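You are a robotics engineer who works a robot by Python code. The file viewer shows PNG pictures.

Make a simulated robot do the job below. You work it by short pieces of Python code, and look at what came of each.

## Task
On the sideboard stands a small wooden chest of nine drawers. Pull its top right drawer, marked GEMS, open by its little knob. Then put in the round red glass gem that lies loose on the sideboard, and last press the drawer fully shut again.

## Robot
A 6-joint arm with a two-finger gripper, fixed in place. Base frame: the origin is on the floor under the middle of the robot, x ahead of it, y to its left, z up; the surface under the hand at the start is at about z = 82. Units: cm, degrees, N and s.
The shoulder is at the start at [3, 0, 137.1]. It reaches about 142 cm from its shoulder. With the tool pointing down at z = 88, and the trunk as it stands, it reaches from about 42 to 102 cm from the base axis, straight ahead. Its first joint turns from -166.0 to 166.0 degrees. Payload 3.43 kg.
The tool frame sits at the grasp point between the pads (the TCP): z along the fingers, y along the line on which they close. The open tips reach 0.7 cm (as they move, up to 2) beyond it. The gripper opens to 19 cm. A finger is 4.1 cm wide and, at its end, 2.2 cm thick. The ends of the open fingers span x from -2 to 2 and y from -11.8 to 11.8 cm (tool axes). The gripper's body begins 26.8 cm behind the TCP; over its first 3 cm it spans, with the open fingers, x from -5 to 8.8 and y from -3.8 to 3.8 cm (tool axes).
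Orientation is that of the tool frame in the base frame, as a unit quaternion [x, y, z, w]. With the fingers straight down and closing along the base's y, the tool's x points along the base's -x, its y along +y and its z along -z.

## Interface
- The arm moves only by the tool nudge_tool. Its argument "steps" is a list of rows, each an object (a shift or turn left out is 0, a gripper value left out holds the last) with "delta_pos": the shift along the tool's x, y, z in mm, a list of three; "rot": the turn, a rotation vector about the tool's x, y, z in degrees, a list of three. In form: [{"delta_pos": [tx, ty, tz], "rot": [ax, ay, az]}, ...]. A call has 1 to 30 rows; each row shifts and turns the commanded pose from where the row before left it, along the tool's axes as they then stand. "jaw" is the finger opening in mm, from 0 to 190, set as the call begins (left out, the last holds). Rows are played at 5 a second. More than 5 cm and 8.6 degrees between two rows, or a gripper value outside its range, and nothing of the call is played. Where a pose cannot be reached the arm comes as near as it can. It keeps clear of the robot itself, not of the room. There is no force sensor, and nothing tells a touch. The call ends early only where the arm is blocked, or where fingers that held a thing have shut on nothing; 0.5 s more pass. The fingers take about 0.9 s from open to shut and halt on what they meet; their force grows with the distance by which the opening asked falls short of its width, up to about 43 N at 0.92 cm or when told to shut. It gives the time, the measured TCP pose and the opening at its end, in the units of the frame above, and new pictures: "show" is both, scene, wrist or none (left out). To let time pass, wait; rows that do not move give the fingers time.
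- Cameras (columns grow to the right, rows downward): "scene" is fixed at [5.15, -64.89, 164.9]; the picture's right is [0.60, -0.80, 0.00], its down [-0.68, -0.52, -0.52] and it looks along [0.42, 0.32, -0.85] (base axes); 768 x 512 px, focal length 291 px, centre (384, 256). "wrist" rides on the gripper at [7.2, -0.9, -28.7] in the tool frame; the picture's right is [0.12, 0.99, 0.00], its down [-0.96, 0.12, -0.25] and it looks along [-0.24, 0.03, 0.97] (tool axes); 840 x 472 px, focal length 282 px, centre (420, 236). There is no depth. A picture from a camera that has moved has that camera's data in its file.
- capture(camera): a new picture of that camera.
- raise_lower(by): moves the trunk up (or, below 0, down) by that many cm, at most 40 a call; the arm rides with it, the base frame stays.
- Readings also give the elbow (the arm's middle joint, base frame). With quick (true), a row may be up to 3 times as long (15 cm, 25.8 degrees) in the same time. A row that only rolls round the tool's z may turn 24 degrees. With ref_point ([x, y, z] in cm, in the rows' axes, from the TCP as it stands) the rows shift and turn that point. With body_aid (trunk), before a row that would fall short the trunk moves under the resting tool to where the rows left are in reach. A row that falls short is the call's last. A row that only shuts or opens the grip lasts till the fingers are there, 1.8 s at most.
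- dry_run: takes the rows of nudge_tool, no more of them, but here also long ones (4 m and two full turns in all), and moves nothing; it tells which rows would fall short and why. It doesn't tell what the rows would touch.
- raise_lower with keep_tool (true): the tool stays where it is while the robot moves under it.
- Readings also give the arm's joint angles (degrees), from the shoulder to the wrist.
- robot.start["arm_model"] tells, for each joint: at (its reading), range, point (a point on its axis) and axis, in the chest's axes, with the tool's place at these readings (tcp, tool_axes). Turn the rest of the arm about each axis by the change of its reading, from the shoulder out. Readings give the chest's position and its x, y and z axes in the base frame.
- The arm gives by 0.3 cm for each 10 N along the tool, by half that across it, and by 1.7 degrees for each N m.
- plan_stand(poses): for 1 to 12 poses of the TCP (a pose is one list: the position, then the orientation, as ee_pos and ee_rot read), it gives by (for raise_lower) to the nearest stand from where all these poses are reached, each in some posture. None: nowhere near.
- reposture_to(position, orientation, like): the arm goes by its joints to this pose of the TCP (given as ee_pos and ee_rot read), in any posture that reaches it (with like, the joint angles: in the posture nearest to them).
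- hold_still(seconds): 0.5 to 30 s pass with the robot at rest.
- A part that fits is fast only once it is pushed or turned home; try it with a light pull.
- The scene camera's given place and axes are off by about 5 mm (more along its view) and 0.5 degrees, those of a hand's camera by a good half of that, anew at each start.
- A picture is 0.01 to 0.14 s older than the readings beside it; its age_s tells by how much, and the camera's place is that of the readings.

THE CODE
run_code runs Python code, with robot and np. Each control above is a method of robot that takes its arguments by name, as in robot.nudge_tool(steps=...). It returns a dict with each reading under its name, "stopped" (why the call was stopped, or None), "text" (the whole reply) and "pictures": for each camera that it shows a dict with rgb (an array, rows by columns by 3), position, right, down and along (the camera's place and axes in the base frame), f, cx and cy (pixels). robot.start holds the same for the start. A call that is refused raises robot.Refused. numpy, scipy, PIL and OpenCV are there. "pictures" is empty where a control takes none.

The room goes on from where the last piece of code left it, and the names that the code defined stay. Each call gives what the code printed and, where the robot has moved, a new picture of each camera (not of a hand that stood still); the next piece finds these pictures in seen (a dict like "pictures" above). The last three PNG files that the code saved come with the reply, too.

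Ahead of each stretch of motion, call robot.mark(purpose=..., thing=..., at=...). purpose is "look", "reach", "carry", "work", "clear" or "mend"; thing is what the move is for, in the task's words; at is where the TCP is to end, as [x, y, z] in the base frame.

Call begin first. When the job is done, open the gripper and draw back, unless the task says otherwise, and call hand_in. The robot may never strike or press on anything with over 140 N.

Request:
begin()

```text
The code runs in /workdir/runs/start0.
time_s: 0.0
ee_pos: [52.87, -51.49, 126.75]
ee_rot: [0.0, 1.0, 0.0, -0.001]
finger_gap: 19.01
joint angles: [45.9, 29.0, 0.0, 89.2, 0.0, 61.8, -45.9]
elbow: [25.07, -22.56, 184.54]
trunk travel left (down, up): [-34.8, 9.2]
chest position: [0.03, -0.03, 136.89]
chest axes: [[1.0, 0.0003, -0.0006], [-0.0003, 1.0, 0.0001], [0.0006, -0.0001, 1.0]]
at 0 s; pictures: scene, wrist
```

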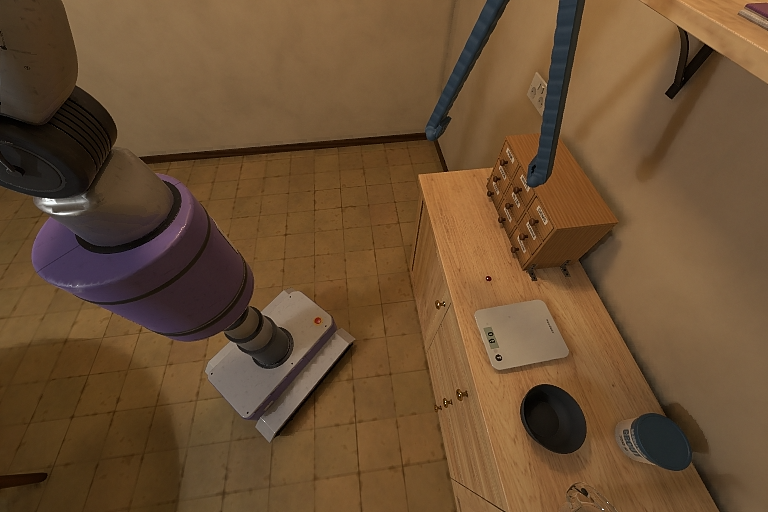

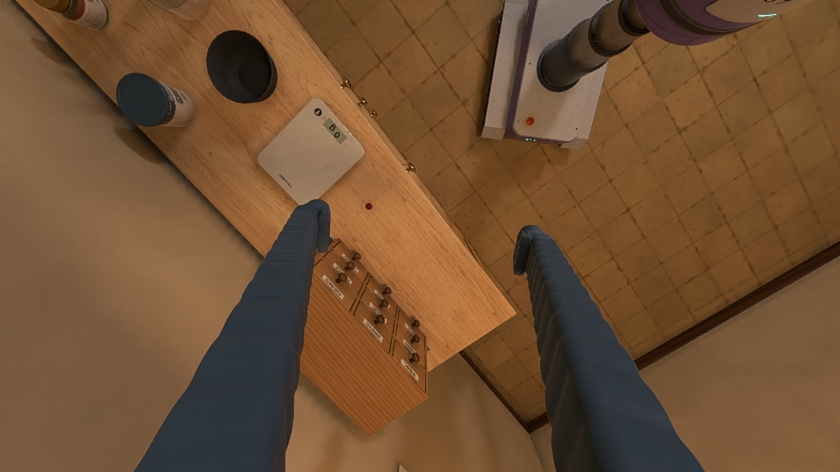

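```python
from PIL import Image
import json
s=robot.start
for k,v in s.items():
    if k!='pictures': print(k,v)
for c,p in s['pictures'].items():
    print(c,{k:v for k,v in p.items() if k!='rgb'})
def crop(p,box,sc,name):
    im=Image.fromarray(np.asarray(p['rgb']).astype(np.uint8)).crop(box)
    im=im.resize((im.width*sc,im.height*sc),Image.BICUBIC); im.save(name)
crop(s['pictures']['scene'],(460,120,640,300),6,'a.png')
crop(s['pictures']['wrist'],(290,190,450,400),6,'b.png')
```

```text
stopped None
text time_s: 0.0
ee_pos: [52.87, -51.49, 126.75]
ee_rot: [0.0, 1.0, 0.0, -0.001]
finger_gap: 19.01
joint angles: [45.9, 29.0, 0.0, 89.2, 0.0, 61.8, -45.9]
elbow: [25.07, -22.56, 184.54]
trunk travel left (down, up): [-34.8, 9.2]
chest position: [0.03, -0.03, 136.89]
chest axes: [[1.0, 0.0003, -0.0006], [-0.0003, 1.0, 0.0001], [0.0006, -0.0001, 1.0]]
time_s 0.0
ee_pos [52.87, -51.49, 126.75]
ee_rot [0.0, 1.0, 0.0, -0.001]
finger_gap 19.01
joint angles [45.9, 29.0, 0.0, 89.2, 0.0, 61.8, -45.9]
elbow [25.07, -22.56, 184.54]
trunk travel left (down, up) [-34.8, 9.2]
chest position [0.03, -0.03, 136.89]
chest axes [[1.0, 0.0003, -0.0006], [-0.0003, 1.0, 0.0001], [0.0006, -0.0001, 1.0]]
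arm_model {'at': [45.9, 28.95, 0.0, 89.23, 0.0, 61.82, -45.92], 'range': [[-164.0, 164.0], [-84.0, 118.0], [0.0, 0.0], [2.0, 147.0], [-164.0, 164.0], [-115.0, 115.0], [-172.0, 172.0]], 'point': [[2.92, 0.01, -17.65], [2.91, 0.01, 0.15], [8.66, -5.93, 15.12], [24.83, -22.63, 47.87], [34.75, -32.86, 45.34], [52.69, -51.37, 31.55], [52.7, -51.37, 24.55]], 'axis': [[0.0006, -0.0001, -1.0], [0.7181, 0.696, 0.0004], [0.0, 0.0, 0.0], [0.7181, 0.696, 0.0004], [0.6138, -0.633, -0.4718], [0.7181, 0.696, 0.0004], [0.0006, 0.0, -1.0]], 'slides': [False, False, False, False, False, False, False], 'tcp': [52.72, -51.38, -9.95], 'tool_axes': [[-1.0, -0.0004, -0.0006], [-0.0004, 1.0, 0.0], [0.0006, 0.0, -1.0]]}
scene {'position': array([  5.15, -64.89, 164.9 ]), 'right': array([ 0.6041, -0.7969,  0.    ]), 'down': array([-0.6794, -0.515 , -0.5227]), 'along': array([ 0.4166,  0.3157, -0.8525]), 'f': 291.3, 'cx': 384.0, 'cy': 256.0, 'age_s': 0.1}
wrist {'position': array([ 45.7 , -52.24, 155.49]), 'right': array([-0.1203,  0.9927,  0.0011]), 'down': array([0.962 , 0.1164, 0.247 ]), 'along': array([ 0.2451,  0.0307, -0.969 ]), 'f': 282.4, 'cx': 420.0, 'cy': 236.0, 'age_s': 0.051}
at 0 s; pictures: a.png, b.png
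```

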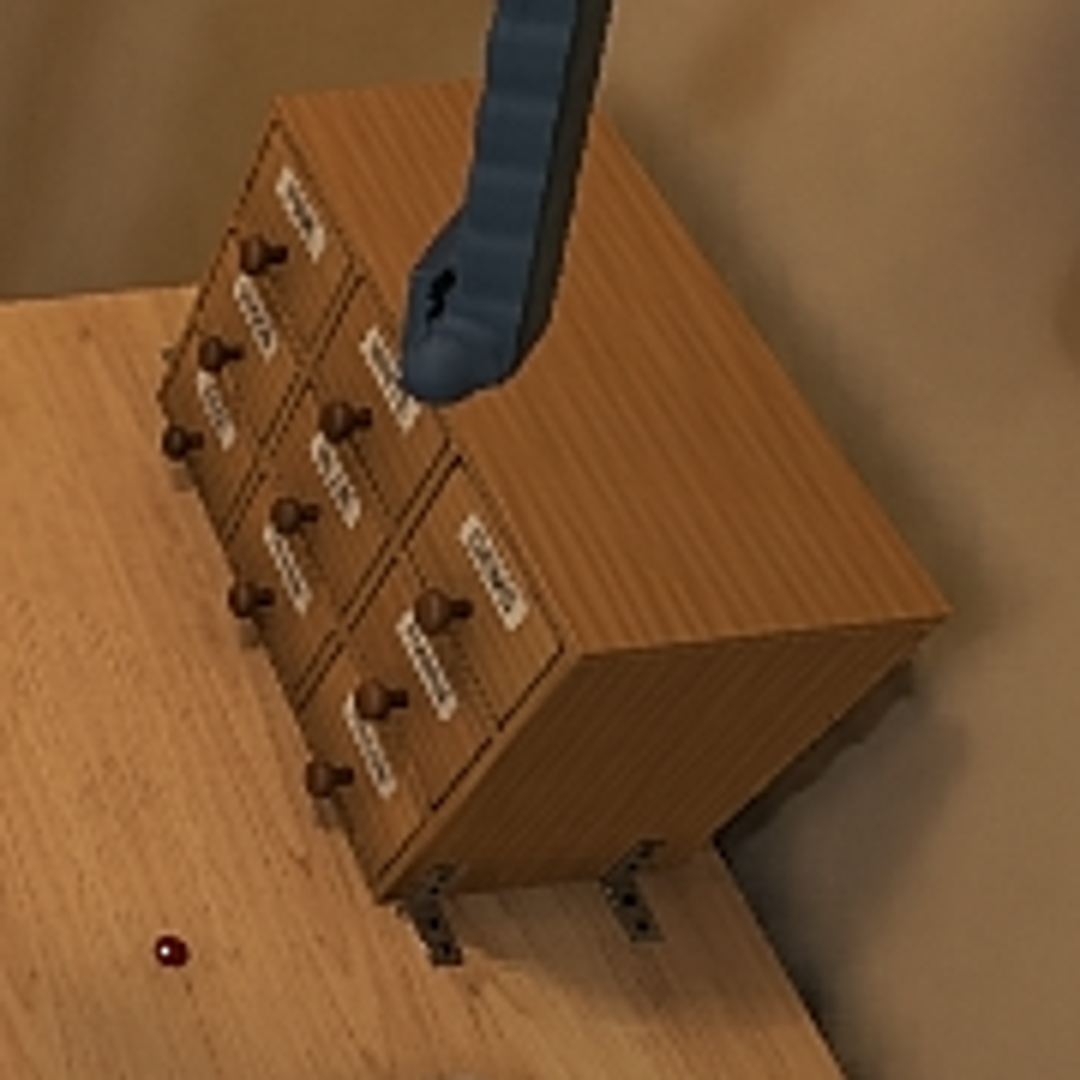

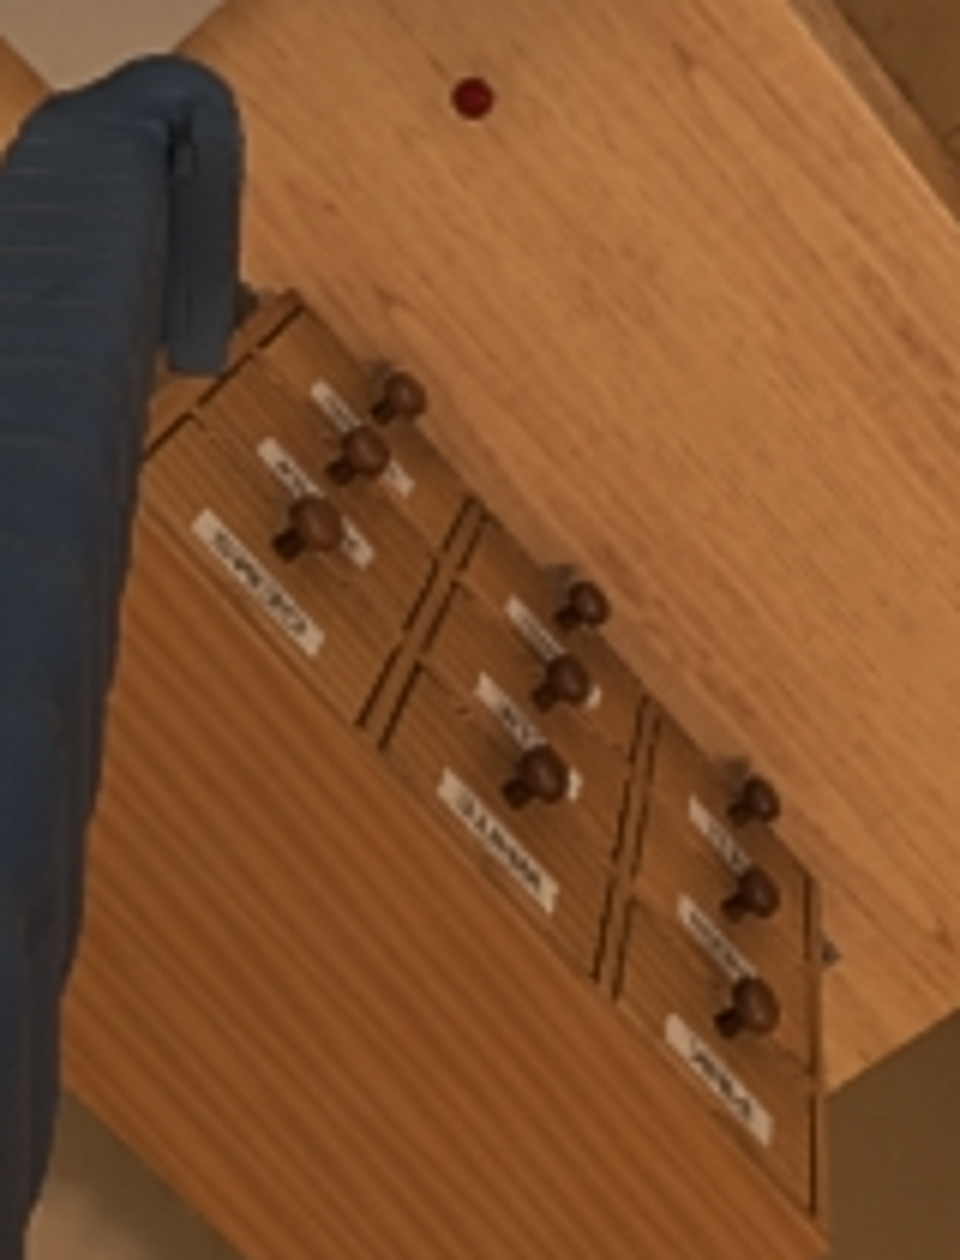

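```python
from scipy.spatial.transform import Rotation as R
S0=s['pictures']['scene'];W0=s['pictures']['wrist']
def ray(p,u,v):
    d=np.array(p['along'])+np.array(p['right'])*(u-p['cx'])/p['f']+np.array(p['down'])*(v-p['cy'])/p['f']
    return np.array(p['position'],float),d/np.linalg.norm(d)
def tri(*rs):
    A=np.zeros((3,3));b=np.zeros(3)
    for o,d in rs:
        M=np.eye(3)-np.outer(d,d);A+=M;b+=M@o
    x=np.linalg.solve(A,b)
    return x,[float(np.linalg.norm(np.cross(x-o,d))) for o,d in rs]
def proj(p,x):
    d=np.array(x)-p['position'];z=d@p['along']
    return np.array([p['cx']+p['f']*(d@p['right'])/z,p['cy']+p['f']*(d@p['down'])/z])
def onz(p,u,v,z):
    o,d=ray(p,u,v);return o+d*(z-o[2])/d[2]
np.set_printoptions(precision=2,suppress=True)
pts={'gem':((171,951),(473,98)),
'k_tr':((435,610),(316,522)),'k_mr':((375,700),(364,451)),'k_br':((323,779),(402,394)),
'k_tm':((339,421),(545,772)),'k_mm':((290,515),(567,678)),'k_bm':((246,600),(587,602)),
'k_tl':((258,256),(755,1004)),'k_ml':((215,354),(757,891)),'k_bl':((177,442),(757,799)),
'c_tl_front':((277,98),(826,1250)),'c_br_front':((379,900),(293,290)),'lab':((493,572),(258,582))}
P={}
for k,(a,b) in pts.items():
    x,e=tri(ray(S0,460+a[0]/6,120+a[1]/6),ray(W0,290+b[0]/6,190+b[1]/6));P[k]=x
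    print(k,x,np.round(e,2))
```

```text
gem [ 58.1  -64.92  82.89] [0.94 0.94]
k_tr [ 71.23 -66.57  99.37] [0.88 0.88]
k_mr [ 71.19 -66.62  92.18] [0.93 0.93]
k_br [ 71.23 -66.72  84.87] [0.97 0.97]
k_tm [ 80.36 -57.76  99.02] [0.99 0.99]
k_mm [ 80.07 -57.83  92.2 ] [1.02 1.02]
k_bm [ 80.13 -57.87  84.87] [1.09 1.09]
k_tl [ 89.24 -48.97  99.13] [1.11 1.11]
k_ml [ 88.98 -49.01  92.2 ] [1.11 1.11]
k_bl [ 89.02 -49.06  84.95] [1.08 1.08]
c_tl_front [ 96.09 -45.36 103.47] [1.02 1.02]
c_br_front [ 67.85 -72.4   82.36] [1. 1.]
lab [ 72.67 -67.83 101.64] [0.82 0.82]
at 0 s; pictures: none, as the robot has not moved
```

```python
crop(S0,(400,0,600,200),5,'a.png')
crop(W0,(260,170,580,330),4,'b.png')
crop(S0,(560,0,768,280),4,'c.png')
```

```text
at 0 s; pictures: a.png, b.png, c.png
```

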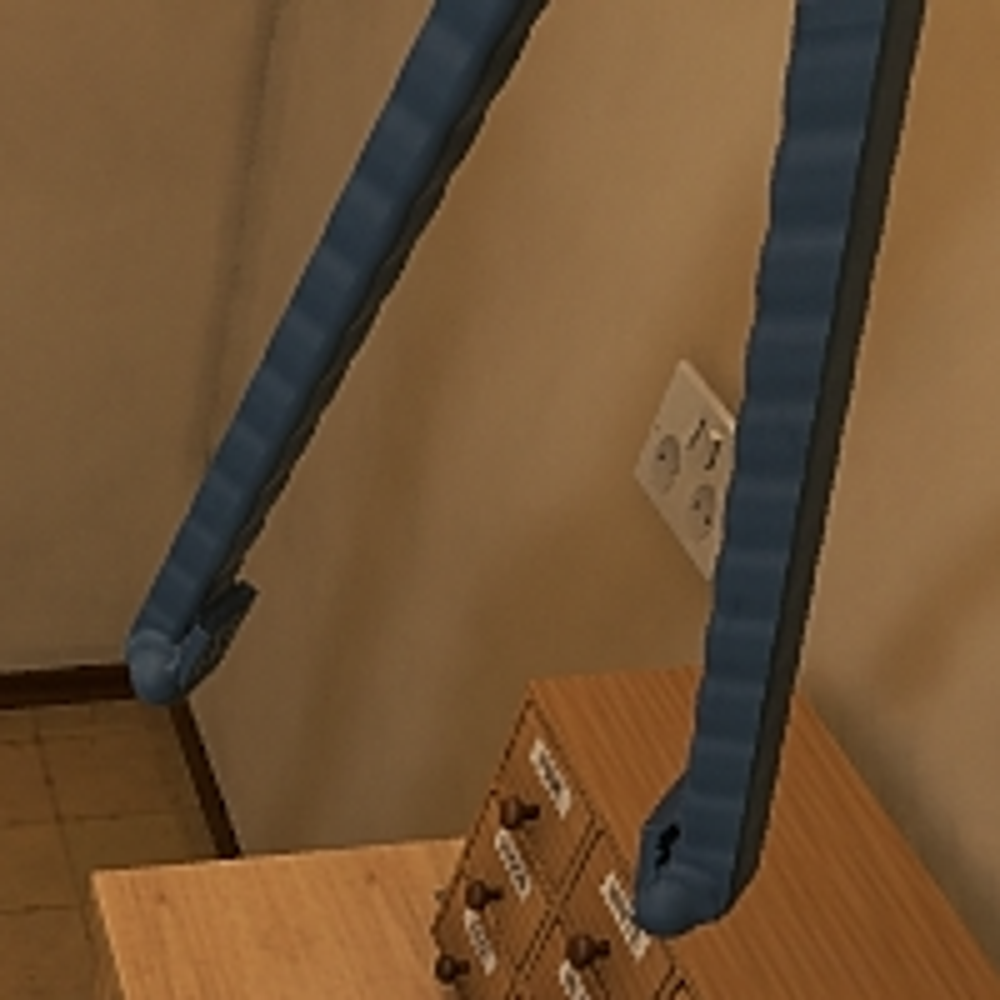

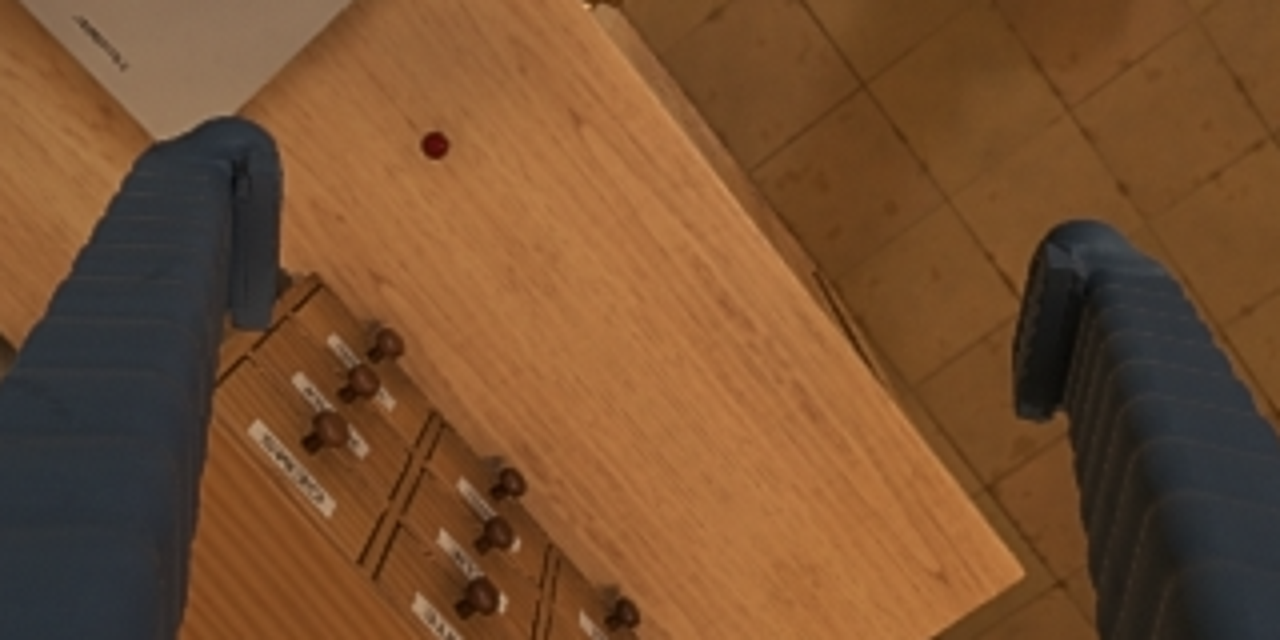

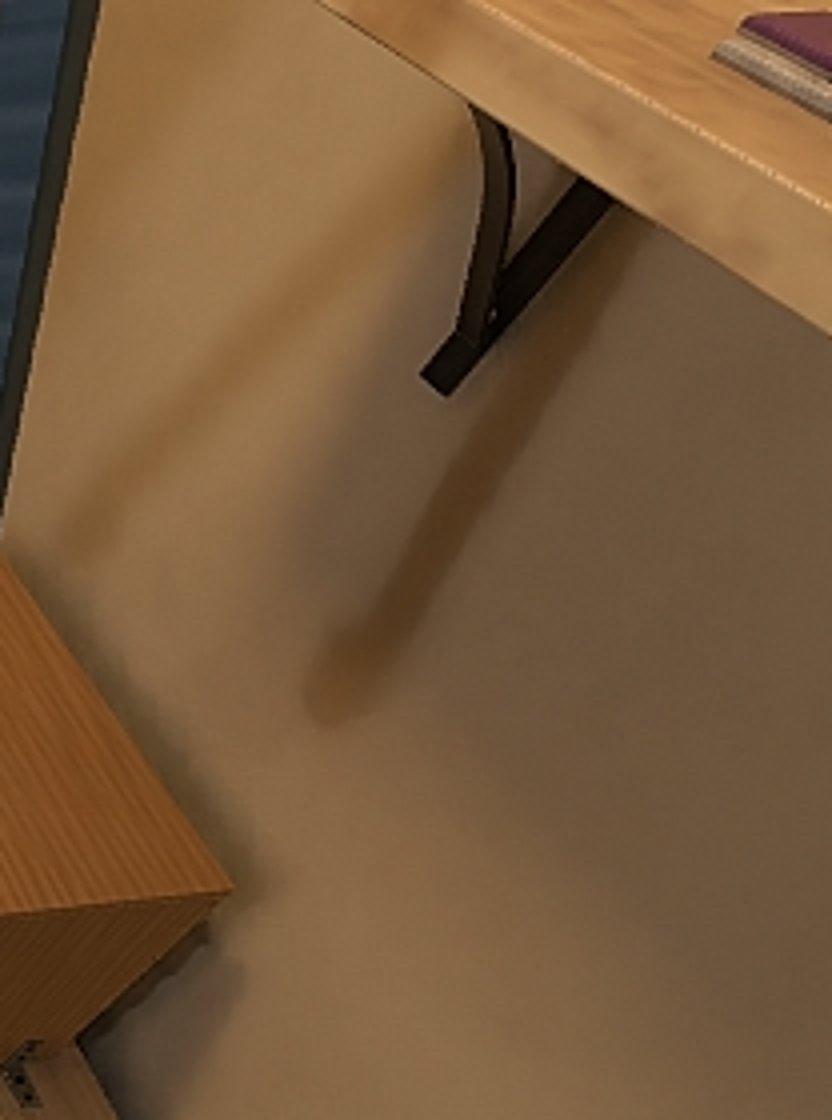

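```python
av=np.array([np.cos(np.radians(44.4)),np.sin(np.radians(44.4)),0]);nv=np.array([-av[1],av[0],0]);zv=np.array([0,0,1.])
K=P['k_tr']
def C(x): 
    d=np.array(x)-K;return np.array([d@av,d@nv,x[2]])
for nm,(u,v),z in [('top FR',(583,655),103.6),('top BR',(950,612),103.6),('top FL',(277,98),103.6),('bot FR',(379,900),82),('bot BR',(712,845),82),('knob',(435,610),99.2),('gem',(171,951),82.9),('back edge',(843,1075),82)]:
    print(nm,C(onz(S0,460+u/6,120+v/6,z)))
for nm,(u,v),z in [('side back',(718,510),82),('side front',(419,174),82),('side front',(510,505),82),('scale',(474,311),84),('scale',(543,299),84),('wall floor',(437,140),0)]:
    print(nm,C(onz(S0,u,v,z)))
def onplane(p,u,v,x0,n):
    o,d=ray(p,u,v);return o+d*((x0-o)@n)/(d@n)
for w in (-22,-24,-26):
    print('bracket',C(onplane(S0,668,96,K+w*nv,nv)),C(onplane(S0,709,48,K+w*nv,nv)))
for z in (140,145,150,155):
    print('shelf',C(onz(S0,640,0,z)),C(onz(S0,768,84,z)))
print('tcp',C(s['ee_pos']))
for y in (-9.5,9.5):
  for x,z in ((0,-1.3),(2,-1.3),(-2,-1.3),(0,0.7),(0,-3.3)):
    X=np.array(s['ee_pos'])+R.from_quat(s['ee_rot']).apply([x,y,z])
    print((x,y,z),(proj(S0,X)-[400,0])*5,(proj(W0,X)-[260,170])*4)
```

```text
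top FR [ -6.28  -3.28 103.6 ]
top BR [ -6.08 -20.45 103.6 ]
top FL [ 32.12  -3.13 103.6 ]
bot FR [-6.58 -3.07 82.  ]
bot BR [ -5.57 -22.55  82.  ]
knob [-0.01 -1.1  99.2 ]
gem [-8.56  9.46 82.9 ]
back edge [-19.33 -22.75  82.  ]
side back [-69.06 -22.88  82.  ]
side front [41.11 22.13 82.  ]
side front [-62.55  21.71  82.  ]
scale [-18.82  17.49  84.  ]
scale [-17.76  -4.04  84.  ]
wall floor [166.99 -26.57   0.  ]
bracket [  8.66 -22.   128.95] [  8.54 -22.   138.26]
bracket [ 10.24 -24.   127.92] [ 10.11 -24.   137.5 ]
bracket [ 11.82 -26.   126.88] [ 11.68 -26.   136.73]
shelf [ 26.87 -17.93 140.  ] [ -7.03 -18.36 140.  ]
shelf [ 12.23  -4.81 145.  ] [-14.86  -5.14 145.  ]
shelf [ -2.41   8.32 150.  ] [-22.7    8.07 150.  ]
shelf [-17.05  21.45 155.  ] [-30.53  21.28 155.  ]
tcp [ -2.56  23.62 126.75]
(0, -9.5, -1.3) [633.21 859.37] [254.63 227.95]
(2, -9.5, -1.3) [610.71 890.79] [257.58 148.56]
(-2, -9.5, -1.3) [655.01 828.93] [251.78 304.6 ]
(0, -9.5, 0.7) [610.75 900.73] [279.44 211.54]
(0, -9.5, -3.3) [657.19 815.23] [226.15 246.79]
(0, 9.5, -1.3) [183.31 658.96] [1005.82  315.84]
(2, 9.5, -1.3) [156.62 684.21] [1021.88  239.64]
(-2, 9.5, -1.3) [209.24 634.43] [990.3  389.47]
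(0, 9.5, 0.7) [175.8  701.87] [982.6  294.18]
(0, 9.5, -3.3) [191.26 613.48] [1032.4   340.64]
at 0 s; pictures: none, as the robot has not moved
```

```python
def Rt(tilt,a=None):
    a=av if a is None else a
    n=np.array([-a[1],a[0],0]);t=np.radians(tilt)
    z=-np.cos(t)*zv-np.sin(t)*n
    return R.from_matrix(np.column_stack([np.cross(a,z),a,z]))
def B(a,n,z):
    x=K+a*av+n*nv;x[2]=z;return x
cmd={'p':np.array(s['ee_pos'],float),'r':R.from_quat(s['ee_rot'])}
def rows_from(poses,p0=None,r0=None):
    p=cmd['p'] if p0 is None else p0; r=cmd['r'] if r0 is None else r0
    out=[]
    for q,rr in poses:
        out.append({'delta_pos':(r.inv().apply(q-p)*10).tolist(),'rot':(r.inv()*rr).as_rotvec(degrees=True).tolist()})
        p,r=q,rr
    return out
def ease(n):
    t=np.arange(1,n+1)/n;return 0.3*t+0.7*(3*t**2-2*t**3)
def line(p1,r1,step=3.5,ang=7.0):
    p0,r0=cmd['p'],cmd['r'];rv=(r0.inv()*r1).as_rotvec()
    n=int(max(1,np.ceil(1.35*max(np.linalg.norm(p1-p0)/step,np.degrees(np.linalg.norm(rv))/ang))))
    return [(p0+(p1-p0)*u,r0*R.from_rotvec(rv*u)) for u in ease(n)]
log=[]
def go(poses,jaw=None,show='both'):
    kw={} if jaw is None else {'jaw':jaw}
    r=robot.nudge_tool(steps=rows_from(poses),show=show,**kw)
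    cmd['p'],cmd['r']=poses[-1]
    print(r['text']);print('stopped',r['stopped'],'err',np.array(r['ee_pos'])-cmd['p'],(cmd['r'].inv()*R.from_quat(r['ee_rot'])).as_rotvec(degrees=True),'chest frame',C(r['ee_pos']))
    log.append(r);return r
R25=Rt(25)
pre=B(0,5.5,105.5)
pl=line(pre,R25)
print(len(pl))
print(robot.dry_run(steps=rows_from(pl+[(B(0,0.5,99.3),R25),(B(0,10.5,99.3),R25),(B(-8.3,12,95),R25),(B(-8.3,10,84.2),R25),(B(-8,14,108),R25),(B(0,1,108),R25)]))['text'])
```

```text
11
would fall short: row 17 (row 17: joint 4 at its end (1 is at the shoulder); short by 10.7 cm and 1.0 degrees; another posture of the arm reaches the last pose; with body_aid the robot looks for a place from which the rows are in reach)
at 0 s; pictures: scene, wrist
```

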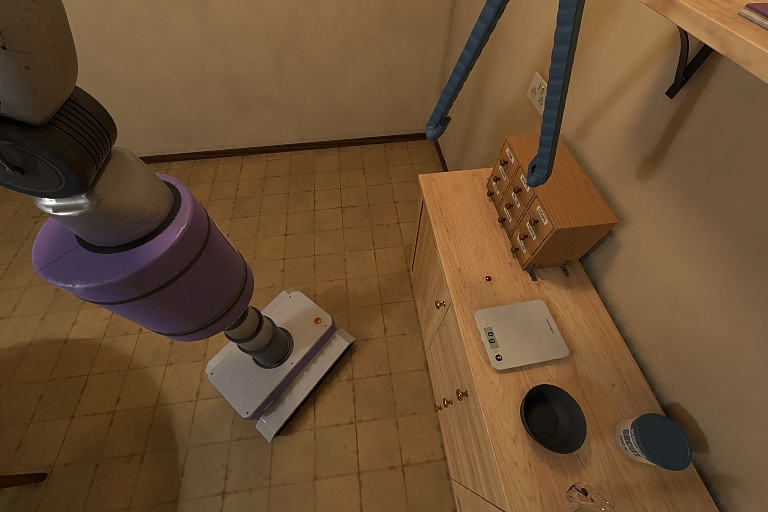

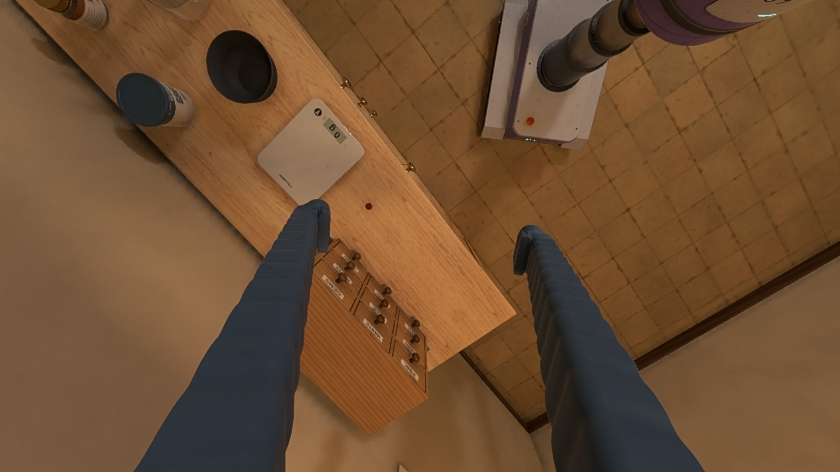

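```python
from scipy.optimize import least_squares
am=s['arm_model']
def fk(q,dz=0):
    p=np.array(am['tcp'],float);Rm=np.array(am['tool_axes']).T
    for i in reversed(range(7)):
        ax=np.array(am['axis'][i])
        if not ax.any(): continue
        Rr=R.from_rotvec(ax/np.linalg.norm(ax)*np.radians(q[i]-am['at'][i])).as_matrix();o=np.array(am['point'][i])
        p=o+Rr@(p-o);Rm=Rr@Rm
    return p+np.array(s['chest position'])+[0,0,dz],R.from_matrix(Rm)
def ik(p,r,q0,dz=0):
    def f(q):
        a,b=fk(q,dz);return np.r_[a-p,(b.inv()*r).as_rotvec(degrees=True),q[2],1e-4*(q-q0)]
    return least_squares(f,q0).x
for dz in (0,-15,-25):
  for t in (15,20,25):
    q=np.array(am['at']);print(dz,t)
    for nm,x in [('pre',pre),('knob',B(0,.5,99.3)),('pull',B(0,10.5,99.3)),('gem',B(-8.3,10,84.2)),('over',B(0,1,108))]:
        q=ik(x,Rt(t),q,dz);print('   ',nm,q)
```

```text
0 15
    pre [43.99 47.54  0.   86.51 -0.86 30.98  2.29]
    knob [44.08 55.73  0.   77.35 -0.79 31.95  2.13]
    pull [43.88 48.15  0.   96.31 -1.34 20.58  2.91]
    gem [ 50.26  60.79  -0.    93.24   6.12  11.11 -10.51]
    over [44.07 49.96  0.   76.94 -0.68 38.13  2.01]
0 20
    pre [43.91 45.57  0.   93.02 -1.64 21.45  3.11]
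    knob [44.02 53.63 -0.   84.4  -1.51 22.    2.88]
    pull [ 43.79  46.81   0.   102.15  -3.33  11.1    4.96]
    gem [ 50.48  60.03   0.    98.75  51.27   2.1  -55.85]
    over [44.01 47.53 -0.   84.2  -1.2  28.31  2.55]
0 25
    pre [43.83 44.17 -0.   98.99 -3.74 11.89  5.25]
    knob [43.95 52.18 -0.   90.71 -3.42 12.17  4.83]
    pull [ 43.71  46.04  -0.   107.53 -29.15   1.68  30.85]
    gem [ 50.73  59.89   0.   103.67 -14.25  -8.72   9.44]
    over [43.94 45.7   0.   90.75 -2.28 18.6   3.66]
-15 15
    pre [43.98 39.42  0.   80.68 -0.63 44.93  2.  ]
    knob [44.08 47.19 -0.   73.58 -0.6  44.26  1.89]
    pull [43.87 38.09 -0.   92.86 -0.84 34.08  2.36]
    gem [50.25 48.7  -0.   95.08  3.24 21.32 -7.51]
    over [44.07 43.13 -0.   69.69 -0.53 52.22  1.8 ]
-15 20
    pre [43.91 36.69  0.   87.74 -1.04 35.6   2.43]
    knob [44.01 44.39  0.   81.21 -1.   34.44  2.31]
    pull [43.79 35.98  0.   99.1  -1.52 24.96  3.08]
    gem [ 50.48  47.33   0.   100.96   7.96  11.92 -12.38]
    over [44.   39.87  0.   77.75 -0.85 42.41  2.12]
-15 25
    pre [43.83 34.49 -0.   94.26 -1.74 26.29  3.16]
    knob [43.95 42.2  -0.   88.1  -1.73 24.75  3.06]
    pull [ 43.7   34.37  -0.   104.95  -3.05  15.73   4.65]
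    gem [ 50.72  46.52  -0.   106.36  43.74   3.08 -48.34]
    over [43.93 37.23  0.   85.02 -1.34 32.79  2.63]
-25 15
    pre [43.98 35.91 -0.   73.46 -0.54 55.65  1.87]
    knob [44.08 43.27  0.   67.6  -0.52 54.16  1.77]
    pull [43.87 33.03 -0.   87.6  -0.67 44.41  2.15]
    gem [50.25 41.77 -0.   93.39  2.36 29.94 -6.54]
    over [44.07 40.74 -0.   60.87 -0.47 63.42  1.69]
-25 20
    pre [43.9  32.61  0.   81.11 -0.83 46.32  2.16]
    knob [44.01 39.88  0.   75.9  -0.81 44.26  2.07]
    pull [43.79 30.39 -0.   94.16 -1.11 35.49  2.6 ]
    gem [50.48 39.89  0.   99.53  4.63 20.73 -8.92]
    over [44.   36.75 -0.   69.98 -0.71 53.3   1.92]
-25 25
    pre [43.83 29.82  0.   88.14 -1.28 37.08  2.62]
    knob [43.94 37.12  0.   83.33 -1.27 34.59  2.54]
    pull [ 43.7   28.21   0.   100.34  -1.85  26.5    3.38]
    gem [ 50.71  38.55   0.   105.26  10.75  11.5  -15.18]
    over [43.93 33.45 -0.   78.01 -1.06 43.57  2.27]
at 0 s; pictures: none, as the robot has not moved
```

```python
R20=Rt(20)
pre=B(0,4.0,104.5)
robot.mark(purpose='reach',thing='knob of the GEMS drawer',at=B(0,0.3,99.3).tolist())
r1=go(line(pre,R20),jaw=45)
W1=r1['pictures']['wrist'];S1=r1['pictures']['scene']
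crop(S1,(460,120,640,300),6,'a.png')
crop(W1,(300,130,560,350),5,'b.png')
crop(W1,(500,130,760,390),4,'c.png')
```

```text
time_s: 3.5
ee_pos: [68.4, -63.78, 104.71]
ee_rot: [0.38, 0.908, -0.065, 0.161]
finger_gap: 4.52
joint angles: [44.2, 47.0, 0.0, 90.6, -0.5, 22.4, 1.6]
elbow: [35.27, -31.32, 172.63]
joints allow a turn about the tool's z of: [170.0, -170.0]
trunk travel left (down, up): [-34.8, 9.2]
chest position: [0.05, -0.04, 136.89]
chest axes: [[1.0, 0.0002, -0.0008], [-0.0002, 1.0, 0.0001], [0.0008, -0.0001, 1.0]]
stopped None err [-0.03 -0.06  0.21] [-0.31 -0.01 -0.13] chest frame [ -0.07   3.98 104.71]
at 4 s; pictures: scene, wrist, a.png, b.png, c.png
```

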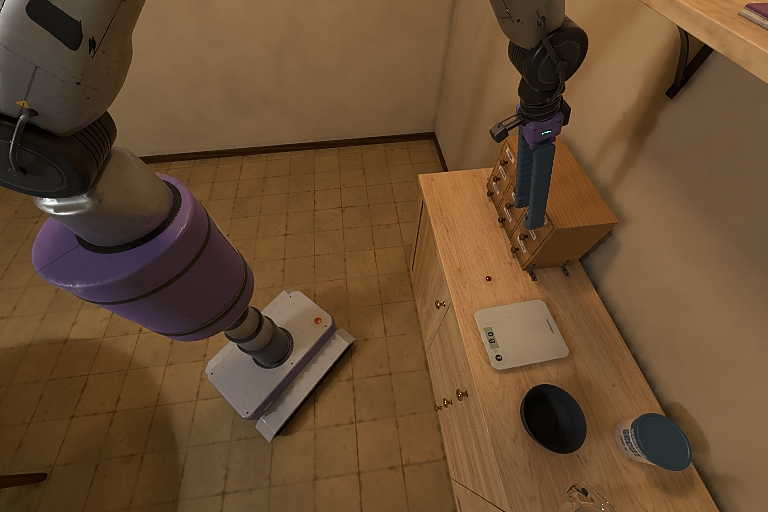

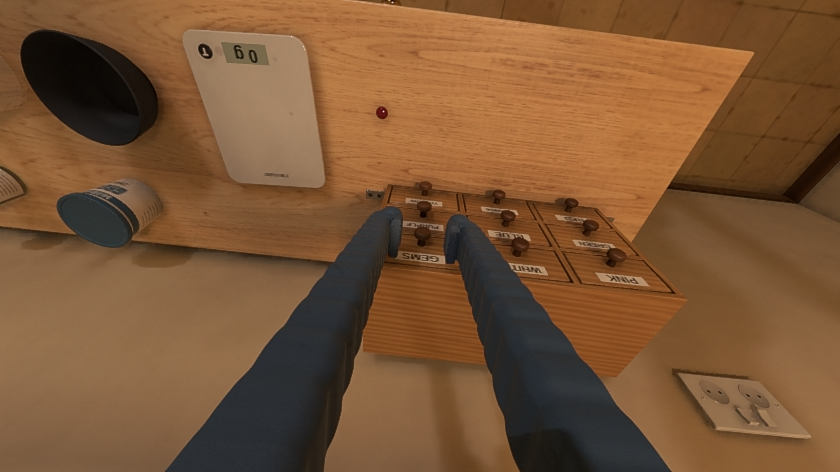

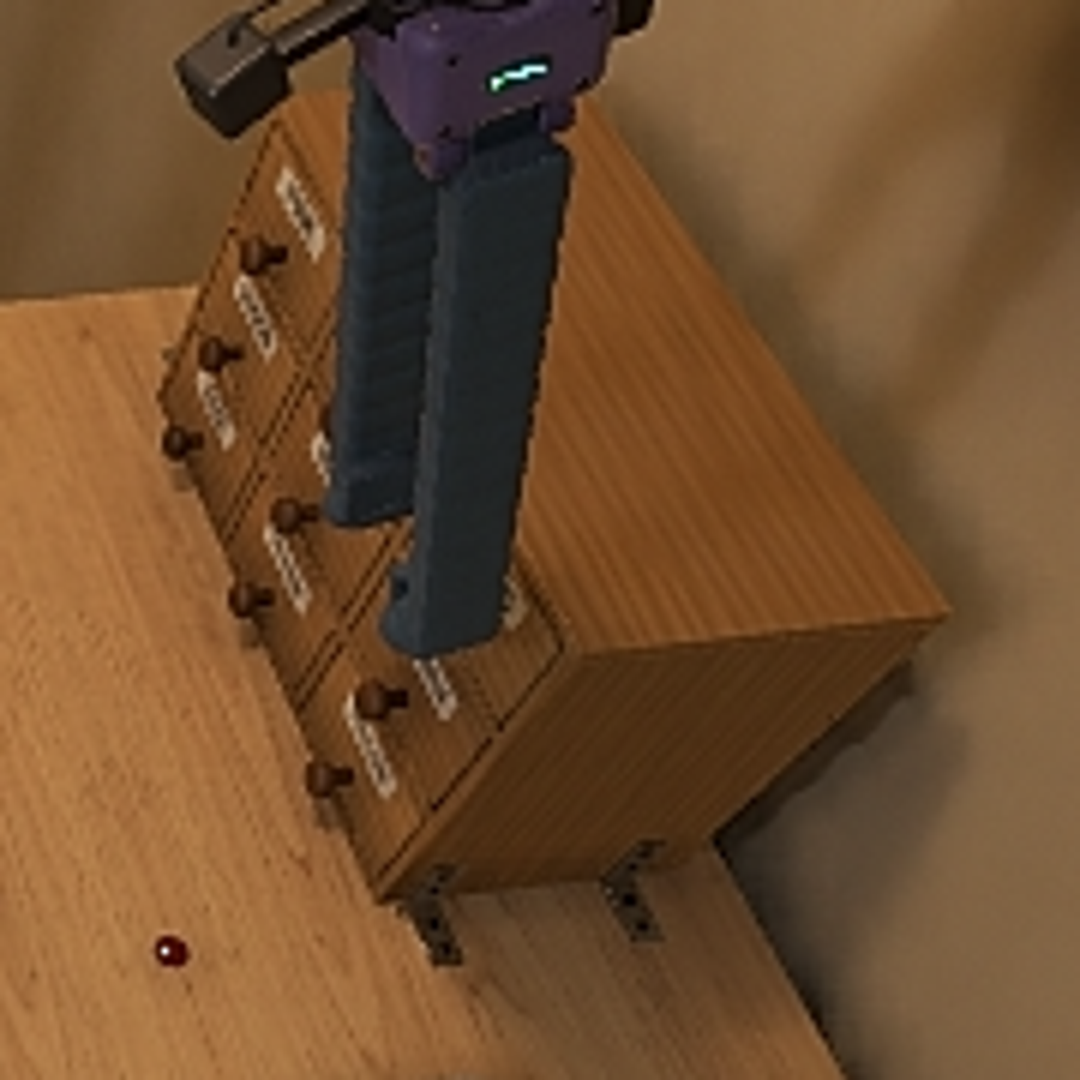

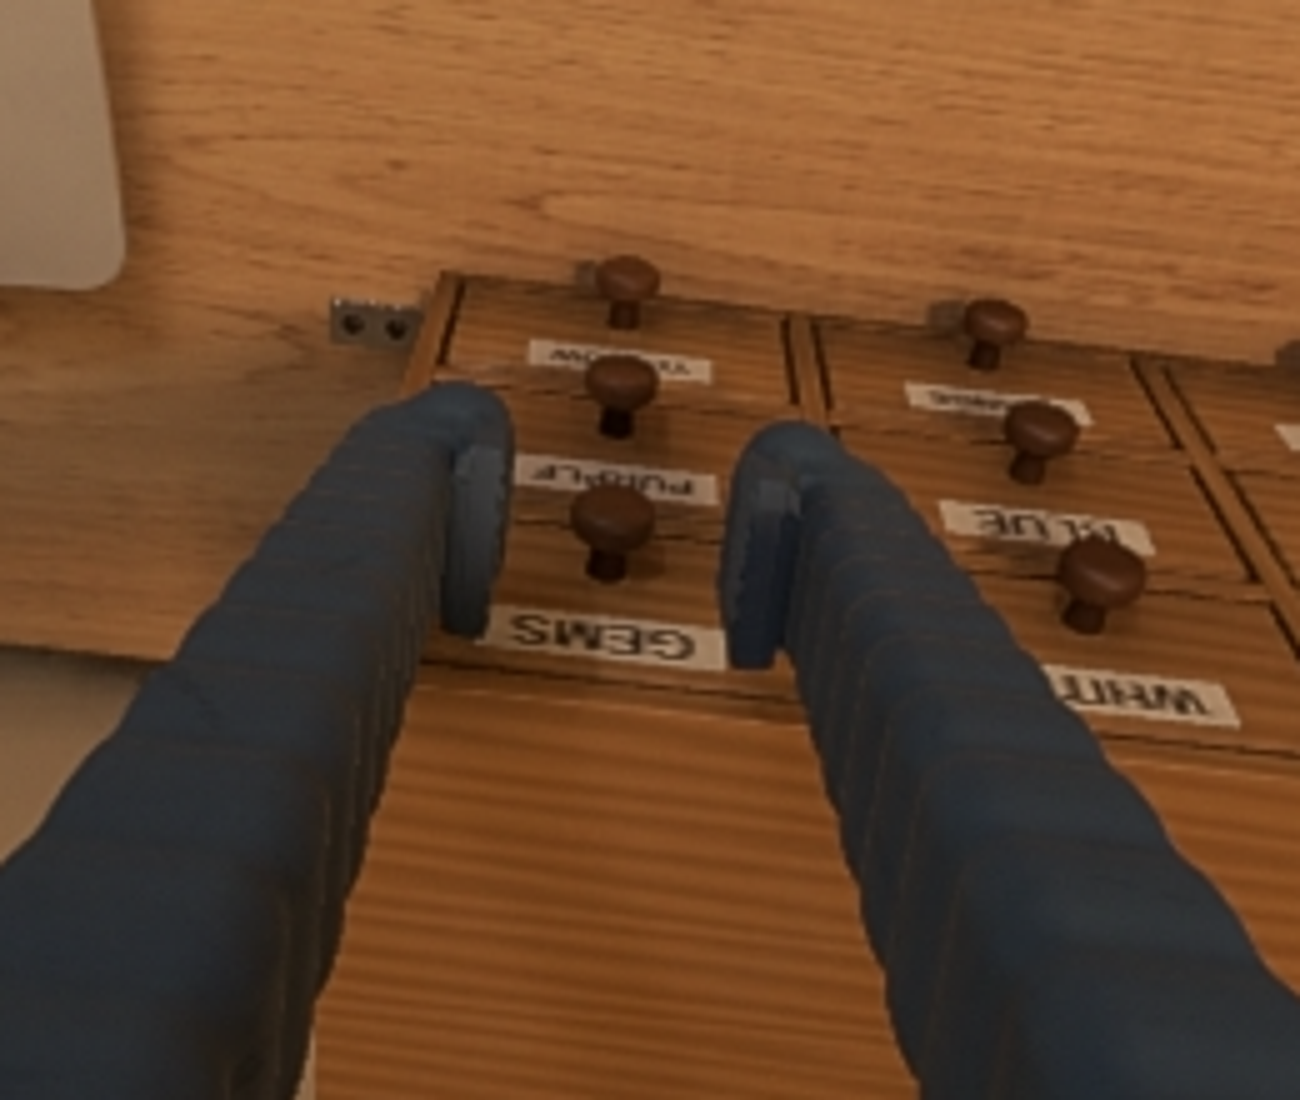

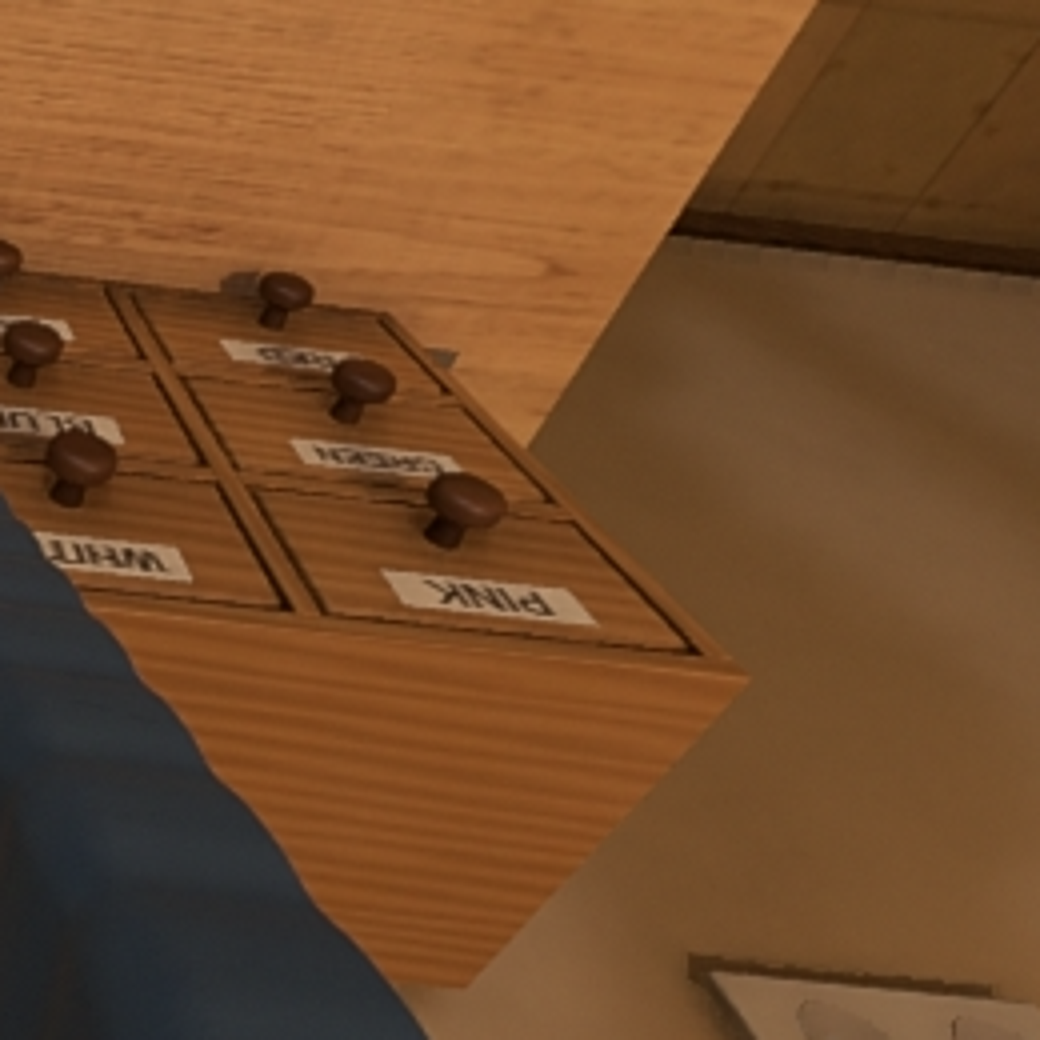

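```python
obs=[]
for k,(a,b) in pts.items():
    if k=='lab': continue
    obs.append((k,'S',S0,460+a[0]/6,120+a[1]/6));obs.append((k,'W',W0,290+b[0]/6,190+b[1]/6))
for k,(u,v) in {'k_tr':(613,518),'k_mr':(621,382),'k_br':(628,278),'k_tm':(1101,572),'k_mm':(1041,431),'k_bm':(995,322),'c_br_front':(443,270)}.items():
    obs.append((k,'W',W1,300+u/5,130+v/5))
for k,(u,v) in {'k_tl':(467,501),'k_ml':(363,382),'k_bl':(285,291),'c_tl_front':(750,679),'c_tl_back':(467,989)}.items():
    obs.append((k,'W',W1,500+u/4,130+v/4))
def redblob(p,u,v,w=10):
    im=np.asarray(p['rgb']).astype(float);u0,v0=int(u)-w,int(v)-w
    g=im[v0:v0+2*w+1,u0:u0+2*w+1,1]
    from scipy import ndimage as ni
    bg=np.median(np.r_[g[0],g[-1],g[:,0],g[:,-1]]);G=ni.zoom(g,8,order=1,grid_mode=True,mode='nearest')
    m=ni.binary_fill_holes(G<(bg+np.percentile(g,3))/2);yy,xx=np.nonzero(m)
    return u0+(xx.mean()+.5)/8,v0+(yy.mean()+.5)/8,(np.ptp(xx)+1)/8,(np.ptp(yy)+1)/8
g1=redblob(W1,382,113);print(g1,redblob(W0,369,206,7),redblob(S0,488,278,6))
obs.append(('gem','W',W1,g1[0],g1[1]))
def tile(items,name,w=16,sc=12):
    ims=[]
    for p,u,v in items:
        ims.append(np.asarray(Image.fromarray(np.asarray(p['rgb']).astype(np.uint8)).crop((u-w,v-w,u+w,v+w)).resize((2*w*sc,2*w*sc),Image.BICUBIC)))
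    rows=[np.hstack(ims[i:i+3]) for i in range(0,len(ims),3)]
    Image.fromarray(np.vstack(rows)).save(name)
tile([(S0,419,174),(W0,516,314),(W1,753,52),(S0,498,357),(W0,318,112),(W1,205,51),(S0,488,278),(W0,369,206),(W1,382,113)],'a.png')
```

```text
(np.float64(381.9718912626678), np.float64(112.90562517118597), np.float64(11.75), np.float64(12.5)) (np.float64(368.81886243966653), np.float64(206.3823771390961), np.float64(6.875), np.float64(6.75)) (np.float64(488.6067470091485), np.float64(278.6871481351161), np.float64(5.5), np.float64(5.0))
at 4 s; pictures: a.png
```

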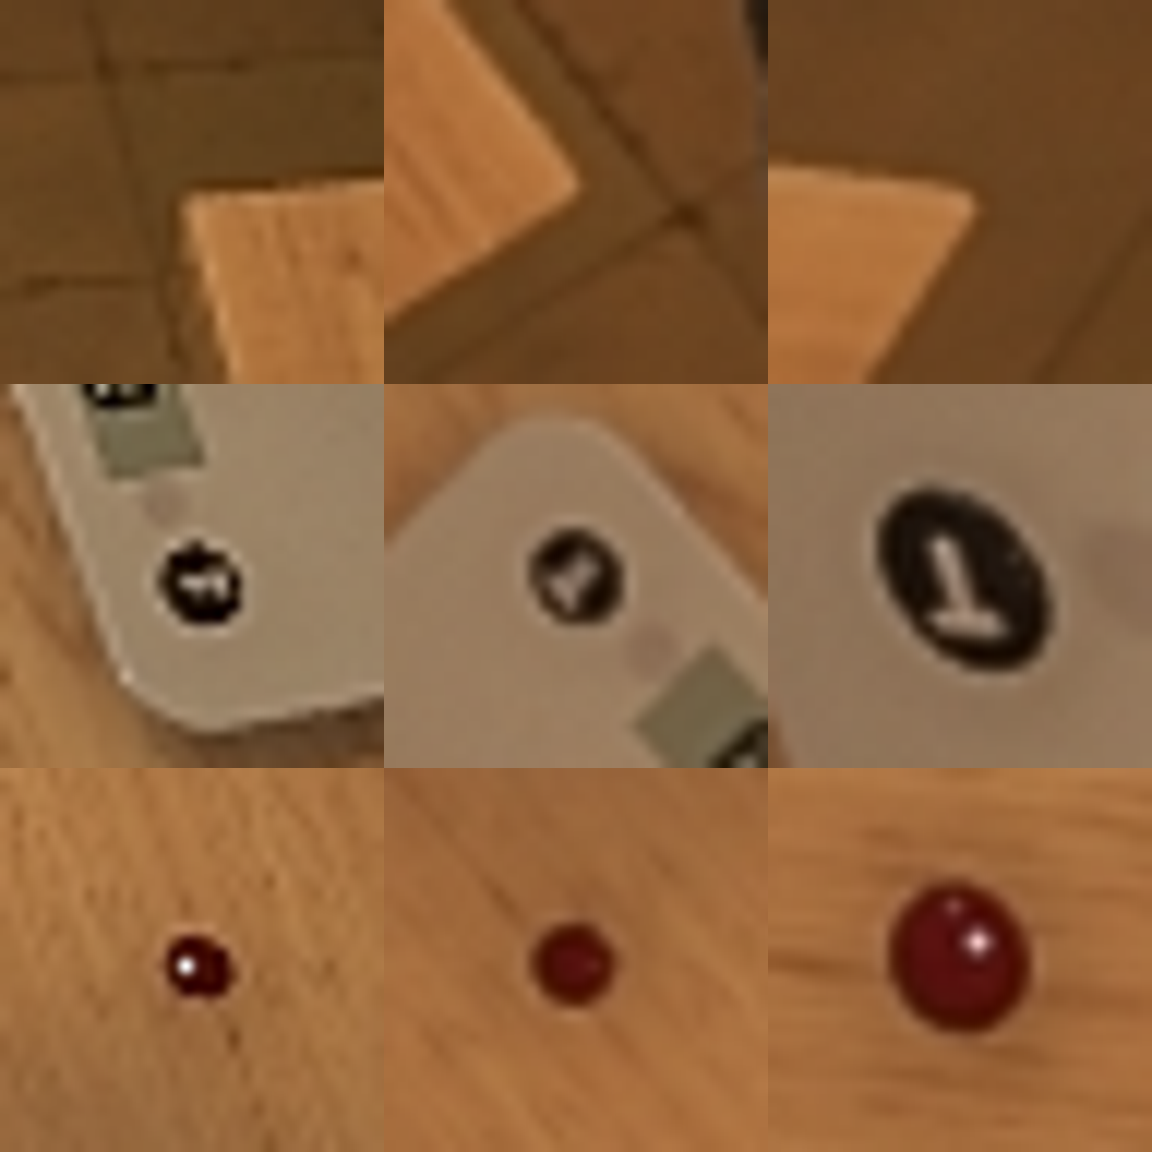

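```python
def T(u,v,x,y): return u-16+(x%384)/12, v-16+(y%384)/12
obs+= [('corner','S',S0,*T(419,174,182,197)),('corner','W',W0,*T(516,314,585,186)),('corner','W',W1,*T(753,52,985,192)),
('tare','S',S0,*T(498,357,201,583)),('tare','W',W0,*T(318,112,576,577)),('tare','W',W1,*T(205,51,964,578))]
def corr(p,e):
    M=np.column_stack([p['right'],p['down'],p['along']]);M2=M@R.from_rotvec(np.radians(e[3:6])).as_matrix()
    q=dict(p);q['position']=np.array(p['position'])+M@e[:3];q['right'],q['down'],q['along']=M2.T;return q
# finger symmetry: midpoints of the pads' inner edges lie on tool y=0
fing=[(W1,r1,(300+513/5,130+455/5),(300+733/5,130+482/5),0.5),(W0,s,(260+282/4,170+185/4),(260+1025/4,170+275/4),-1.0)]
def bundle(obs,verbose=True):
    names=sorted({o[0] for o in obs if sum(x[0]==o[0] for x in obs)>1});ob=[o for o in obs if o[0] in names]
    X0=[tri(*[ray(o[2],o[3],o[4]) for o in ob if o[0]==n])[0] for n in names]
    def f(x):
        eS,eW=x[:6],x[6:12];X=dict(zip(names,x[12:].reshape(-1,3)));r=[]
        for n,c,p,u,v in ob: r+=list((proj(corr(p,eS if c=='S' else eW),X[n])-[u,v])/0.35)
        r+=list(eS/[.5,.5,.8,.5,.5,.5])+list(eW/[.3,.3,.45,.3,.3,.3])
        for row in 'tmb':
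            r+=[(X['k_'+row+'r'][2]-X['k_'+row+c][2])/0.03 for c in 'ml']
        for c in 'rml':
            for row in 'mb': r+=list((X['k_t'+c][:2]-X['k_'+row+c][:2])/0.05)
        for p,rr,a,b,z in fing:
            q=corr(p,eW);Rr=R.from_quat(rr['ee_rot']);t=np.array(rr['ee_pos']);zz=Rr.apply([0,0,1])
            ys=[Rr.inv().apply(onplane(q,*uv,t+z*zz,zz)-t)[1] for uv in (a,b)]
            r.append(np.mean(ys)/0.07)
        return np.array(r)
    so=least_squares(f,np.r_[np.zeros(12),np.ravel(X0)])
    cov=np.linalg.inv(so.jac.T@so.jac);sd=np.sqrt(np.diag(cov))
    X=dict(zip(names,so.x[12:].reshape(-1,3)))
    if verbose:
        print('rms',np.sqrt(np.mean(so.fun**2)),'eS',so.x[:6],'eW',so.x[6:12],'fing',so.fun[-2:])
        for i,n in enumerate(names): print(n,X[n],C(X[n]),sd[12+3*i:15+3*i])
    return so.x[:6],so.x[6:12],X
eS,eW,X=bundle(obs)
d=sum(X['k_'+r+'l']-X['k_'+r+'r'] for r in 'tmb');print('yaw',np.degrees(np.arctan2(d[1],d[0])))
q=corr(W1,eW);zk=X['k_tr'][2]
print('stem base',C(onz(q,300+606/5,130+570/5,zk)),'knob dia',83/5/q['f']*((X['k_tr']-q['position'])@q['along']),'gem dia',11.7/q['f']*((X['gem']-q['position'])@q['along']))
from PIL import ImageDraw
def overlay(p,e,rr,box,sc,name,tip=2.0):
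    q=corr(p,e);im=Image.fromarray(np.asarray(p['rgb']).astype(np.uint8)).crop(box);im=im.resize((im.width*sc,im.height*sc),Image.BICUBIC);D=ImageDraw.Draw(im)
    Rr=R.from_quat(rr['ee_rot']);t=np.array(rr['ee_pos']);g=rr['finger_gap']/2
    for sg in (-1,1):
        for loop in ([(-2,g,tip),(2,g,tip),(2,g+2.2,tip),(-2,g+2.2,tip)],[(-2,g,tip),(2,g,tip),(2,g,-2),(-2,g,-2)]):
            pp=[tuple((proj(q,t+Rr.apply([x,sg*y,z]))-box[:2])*sc) for x,y,z in loop]
            D.line(pp+pp[:1],fill=(0,255,0))
    im.save(name)
overlay(S1,eS,r1,(500,180,570,250),14,'a.png');overlay(W1,eW,r1,(360,190,490,280),9,'b.png')
```

```text
rms 0.48399611659026726 eS [-0.31  0.25 -0.35  0.22 -0.72 -0.25] eW [-0.2   0.18  0.27  0.12 -0.28  0.07] fing [-1.5   1.72]
c_br_front [ 67.26 -71.78  82.95] [-6.48 -0.94 82.95] [0.13 0.15 0.41]
c_tl_front [ 94.47 -45.09 104.6 ] [ 31.63  -0.91 104.6 ] [0.31 0.21 0.35]
corner [ 83.81 -20.21  82.11] [41.43 24.33 82.11] [0.34 0.31 0.53]
gem [ 57.92 -64.57  82.88] [-8.1  10.74 82.88] [0.12 0.11 0.4 ]
k_bl [ 88.29 -48.57  85.39] [24.78  0.92 85.39] [0.22 0.18 0.35]
k_bm [ 79.49 -57.33  85.39] [12.37  0.83 85.39] [0.17 0.15 0.35]
k_br [ 70.68 -66.1   85.39] [-0.06  0.72 85.39] [0.12 0.13 0.35]
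k_ml [ 88.28 -48.57  92.63] [24.78  0.93 92.63] [0.22 0.18 0.33]
k_mm [ 79.48 -57.34  92.64] [12.36  0.82 92.64] [0.17 0.14 0.33]
k_mr [ 70.69 -66.09  92.64] [-0.05  0.72 92.64] [0.12 0.13 0.33]
k_tl [ 88.29 -48.56  99.78] [24.79  0.93 99.78] [0.22 0.18 0.31]
k_tm [ 79.47 -57.33  99.77] [12.36  0.84 99.77] [0.17 0.14 0.31]
k_tr [ 70.69 -66.09  99.78] [-0.04  0.72 99.78] [0.12 0.12 0.31]
tare [ 37.07 -77.67  84.5 ] [-32.17  15.97  84.5 ] [0.11 0.13 0.34]
yaw 44.88080414318398
stem base [-0.03 -0.9  99.78] knob dia 2.0734217937819874 gem dia 1.79743923271443
at 4 s; pictures: a.png, b.png
```

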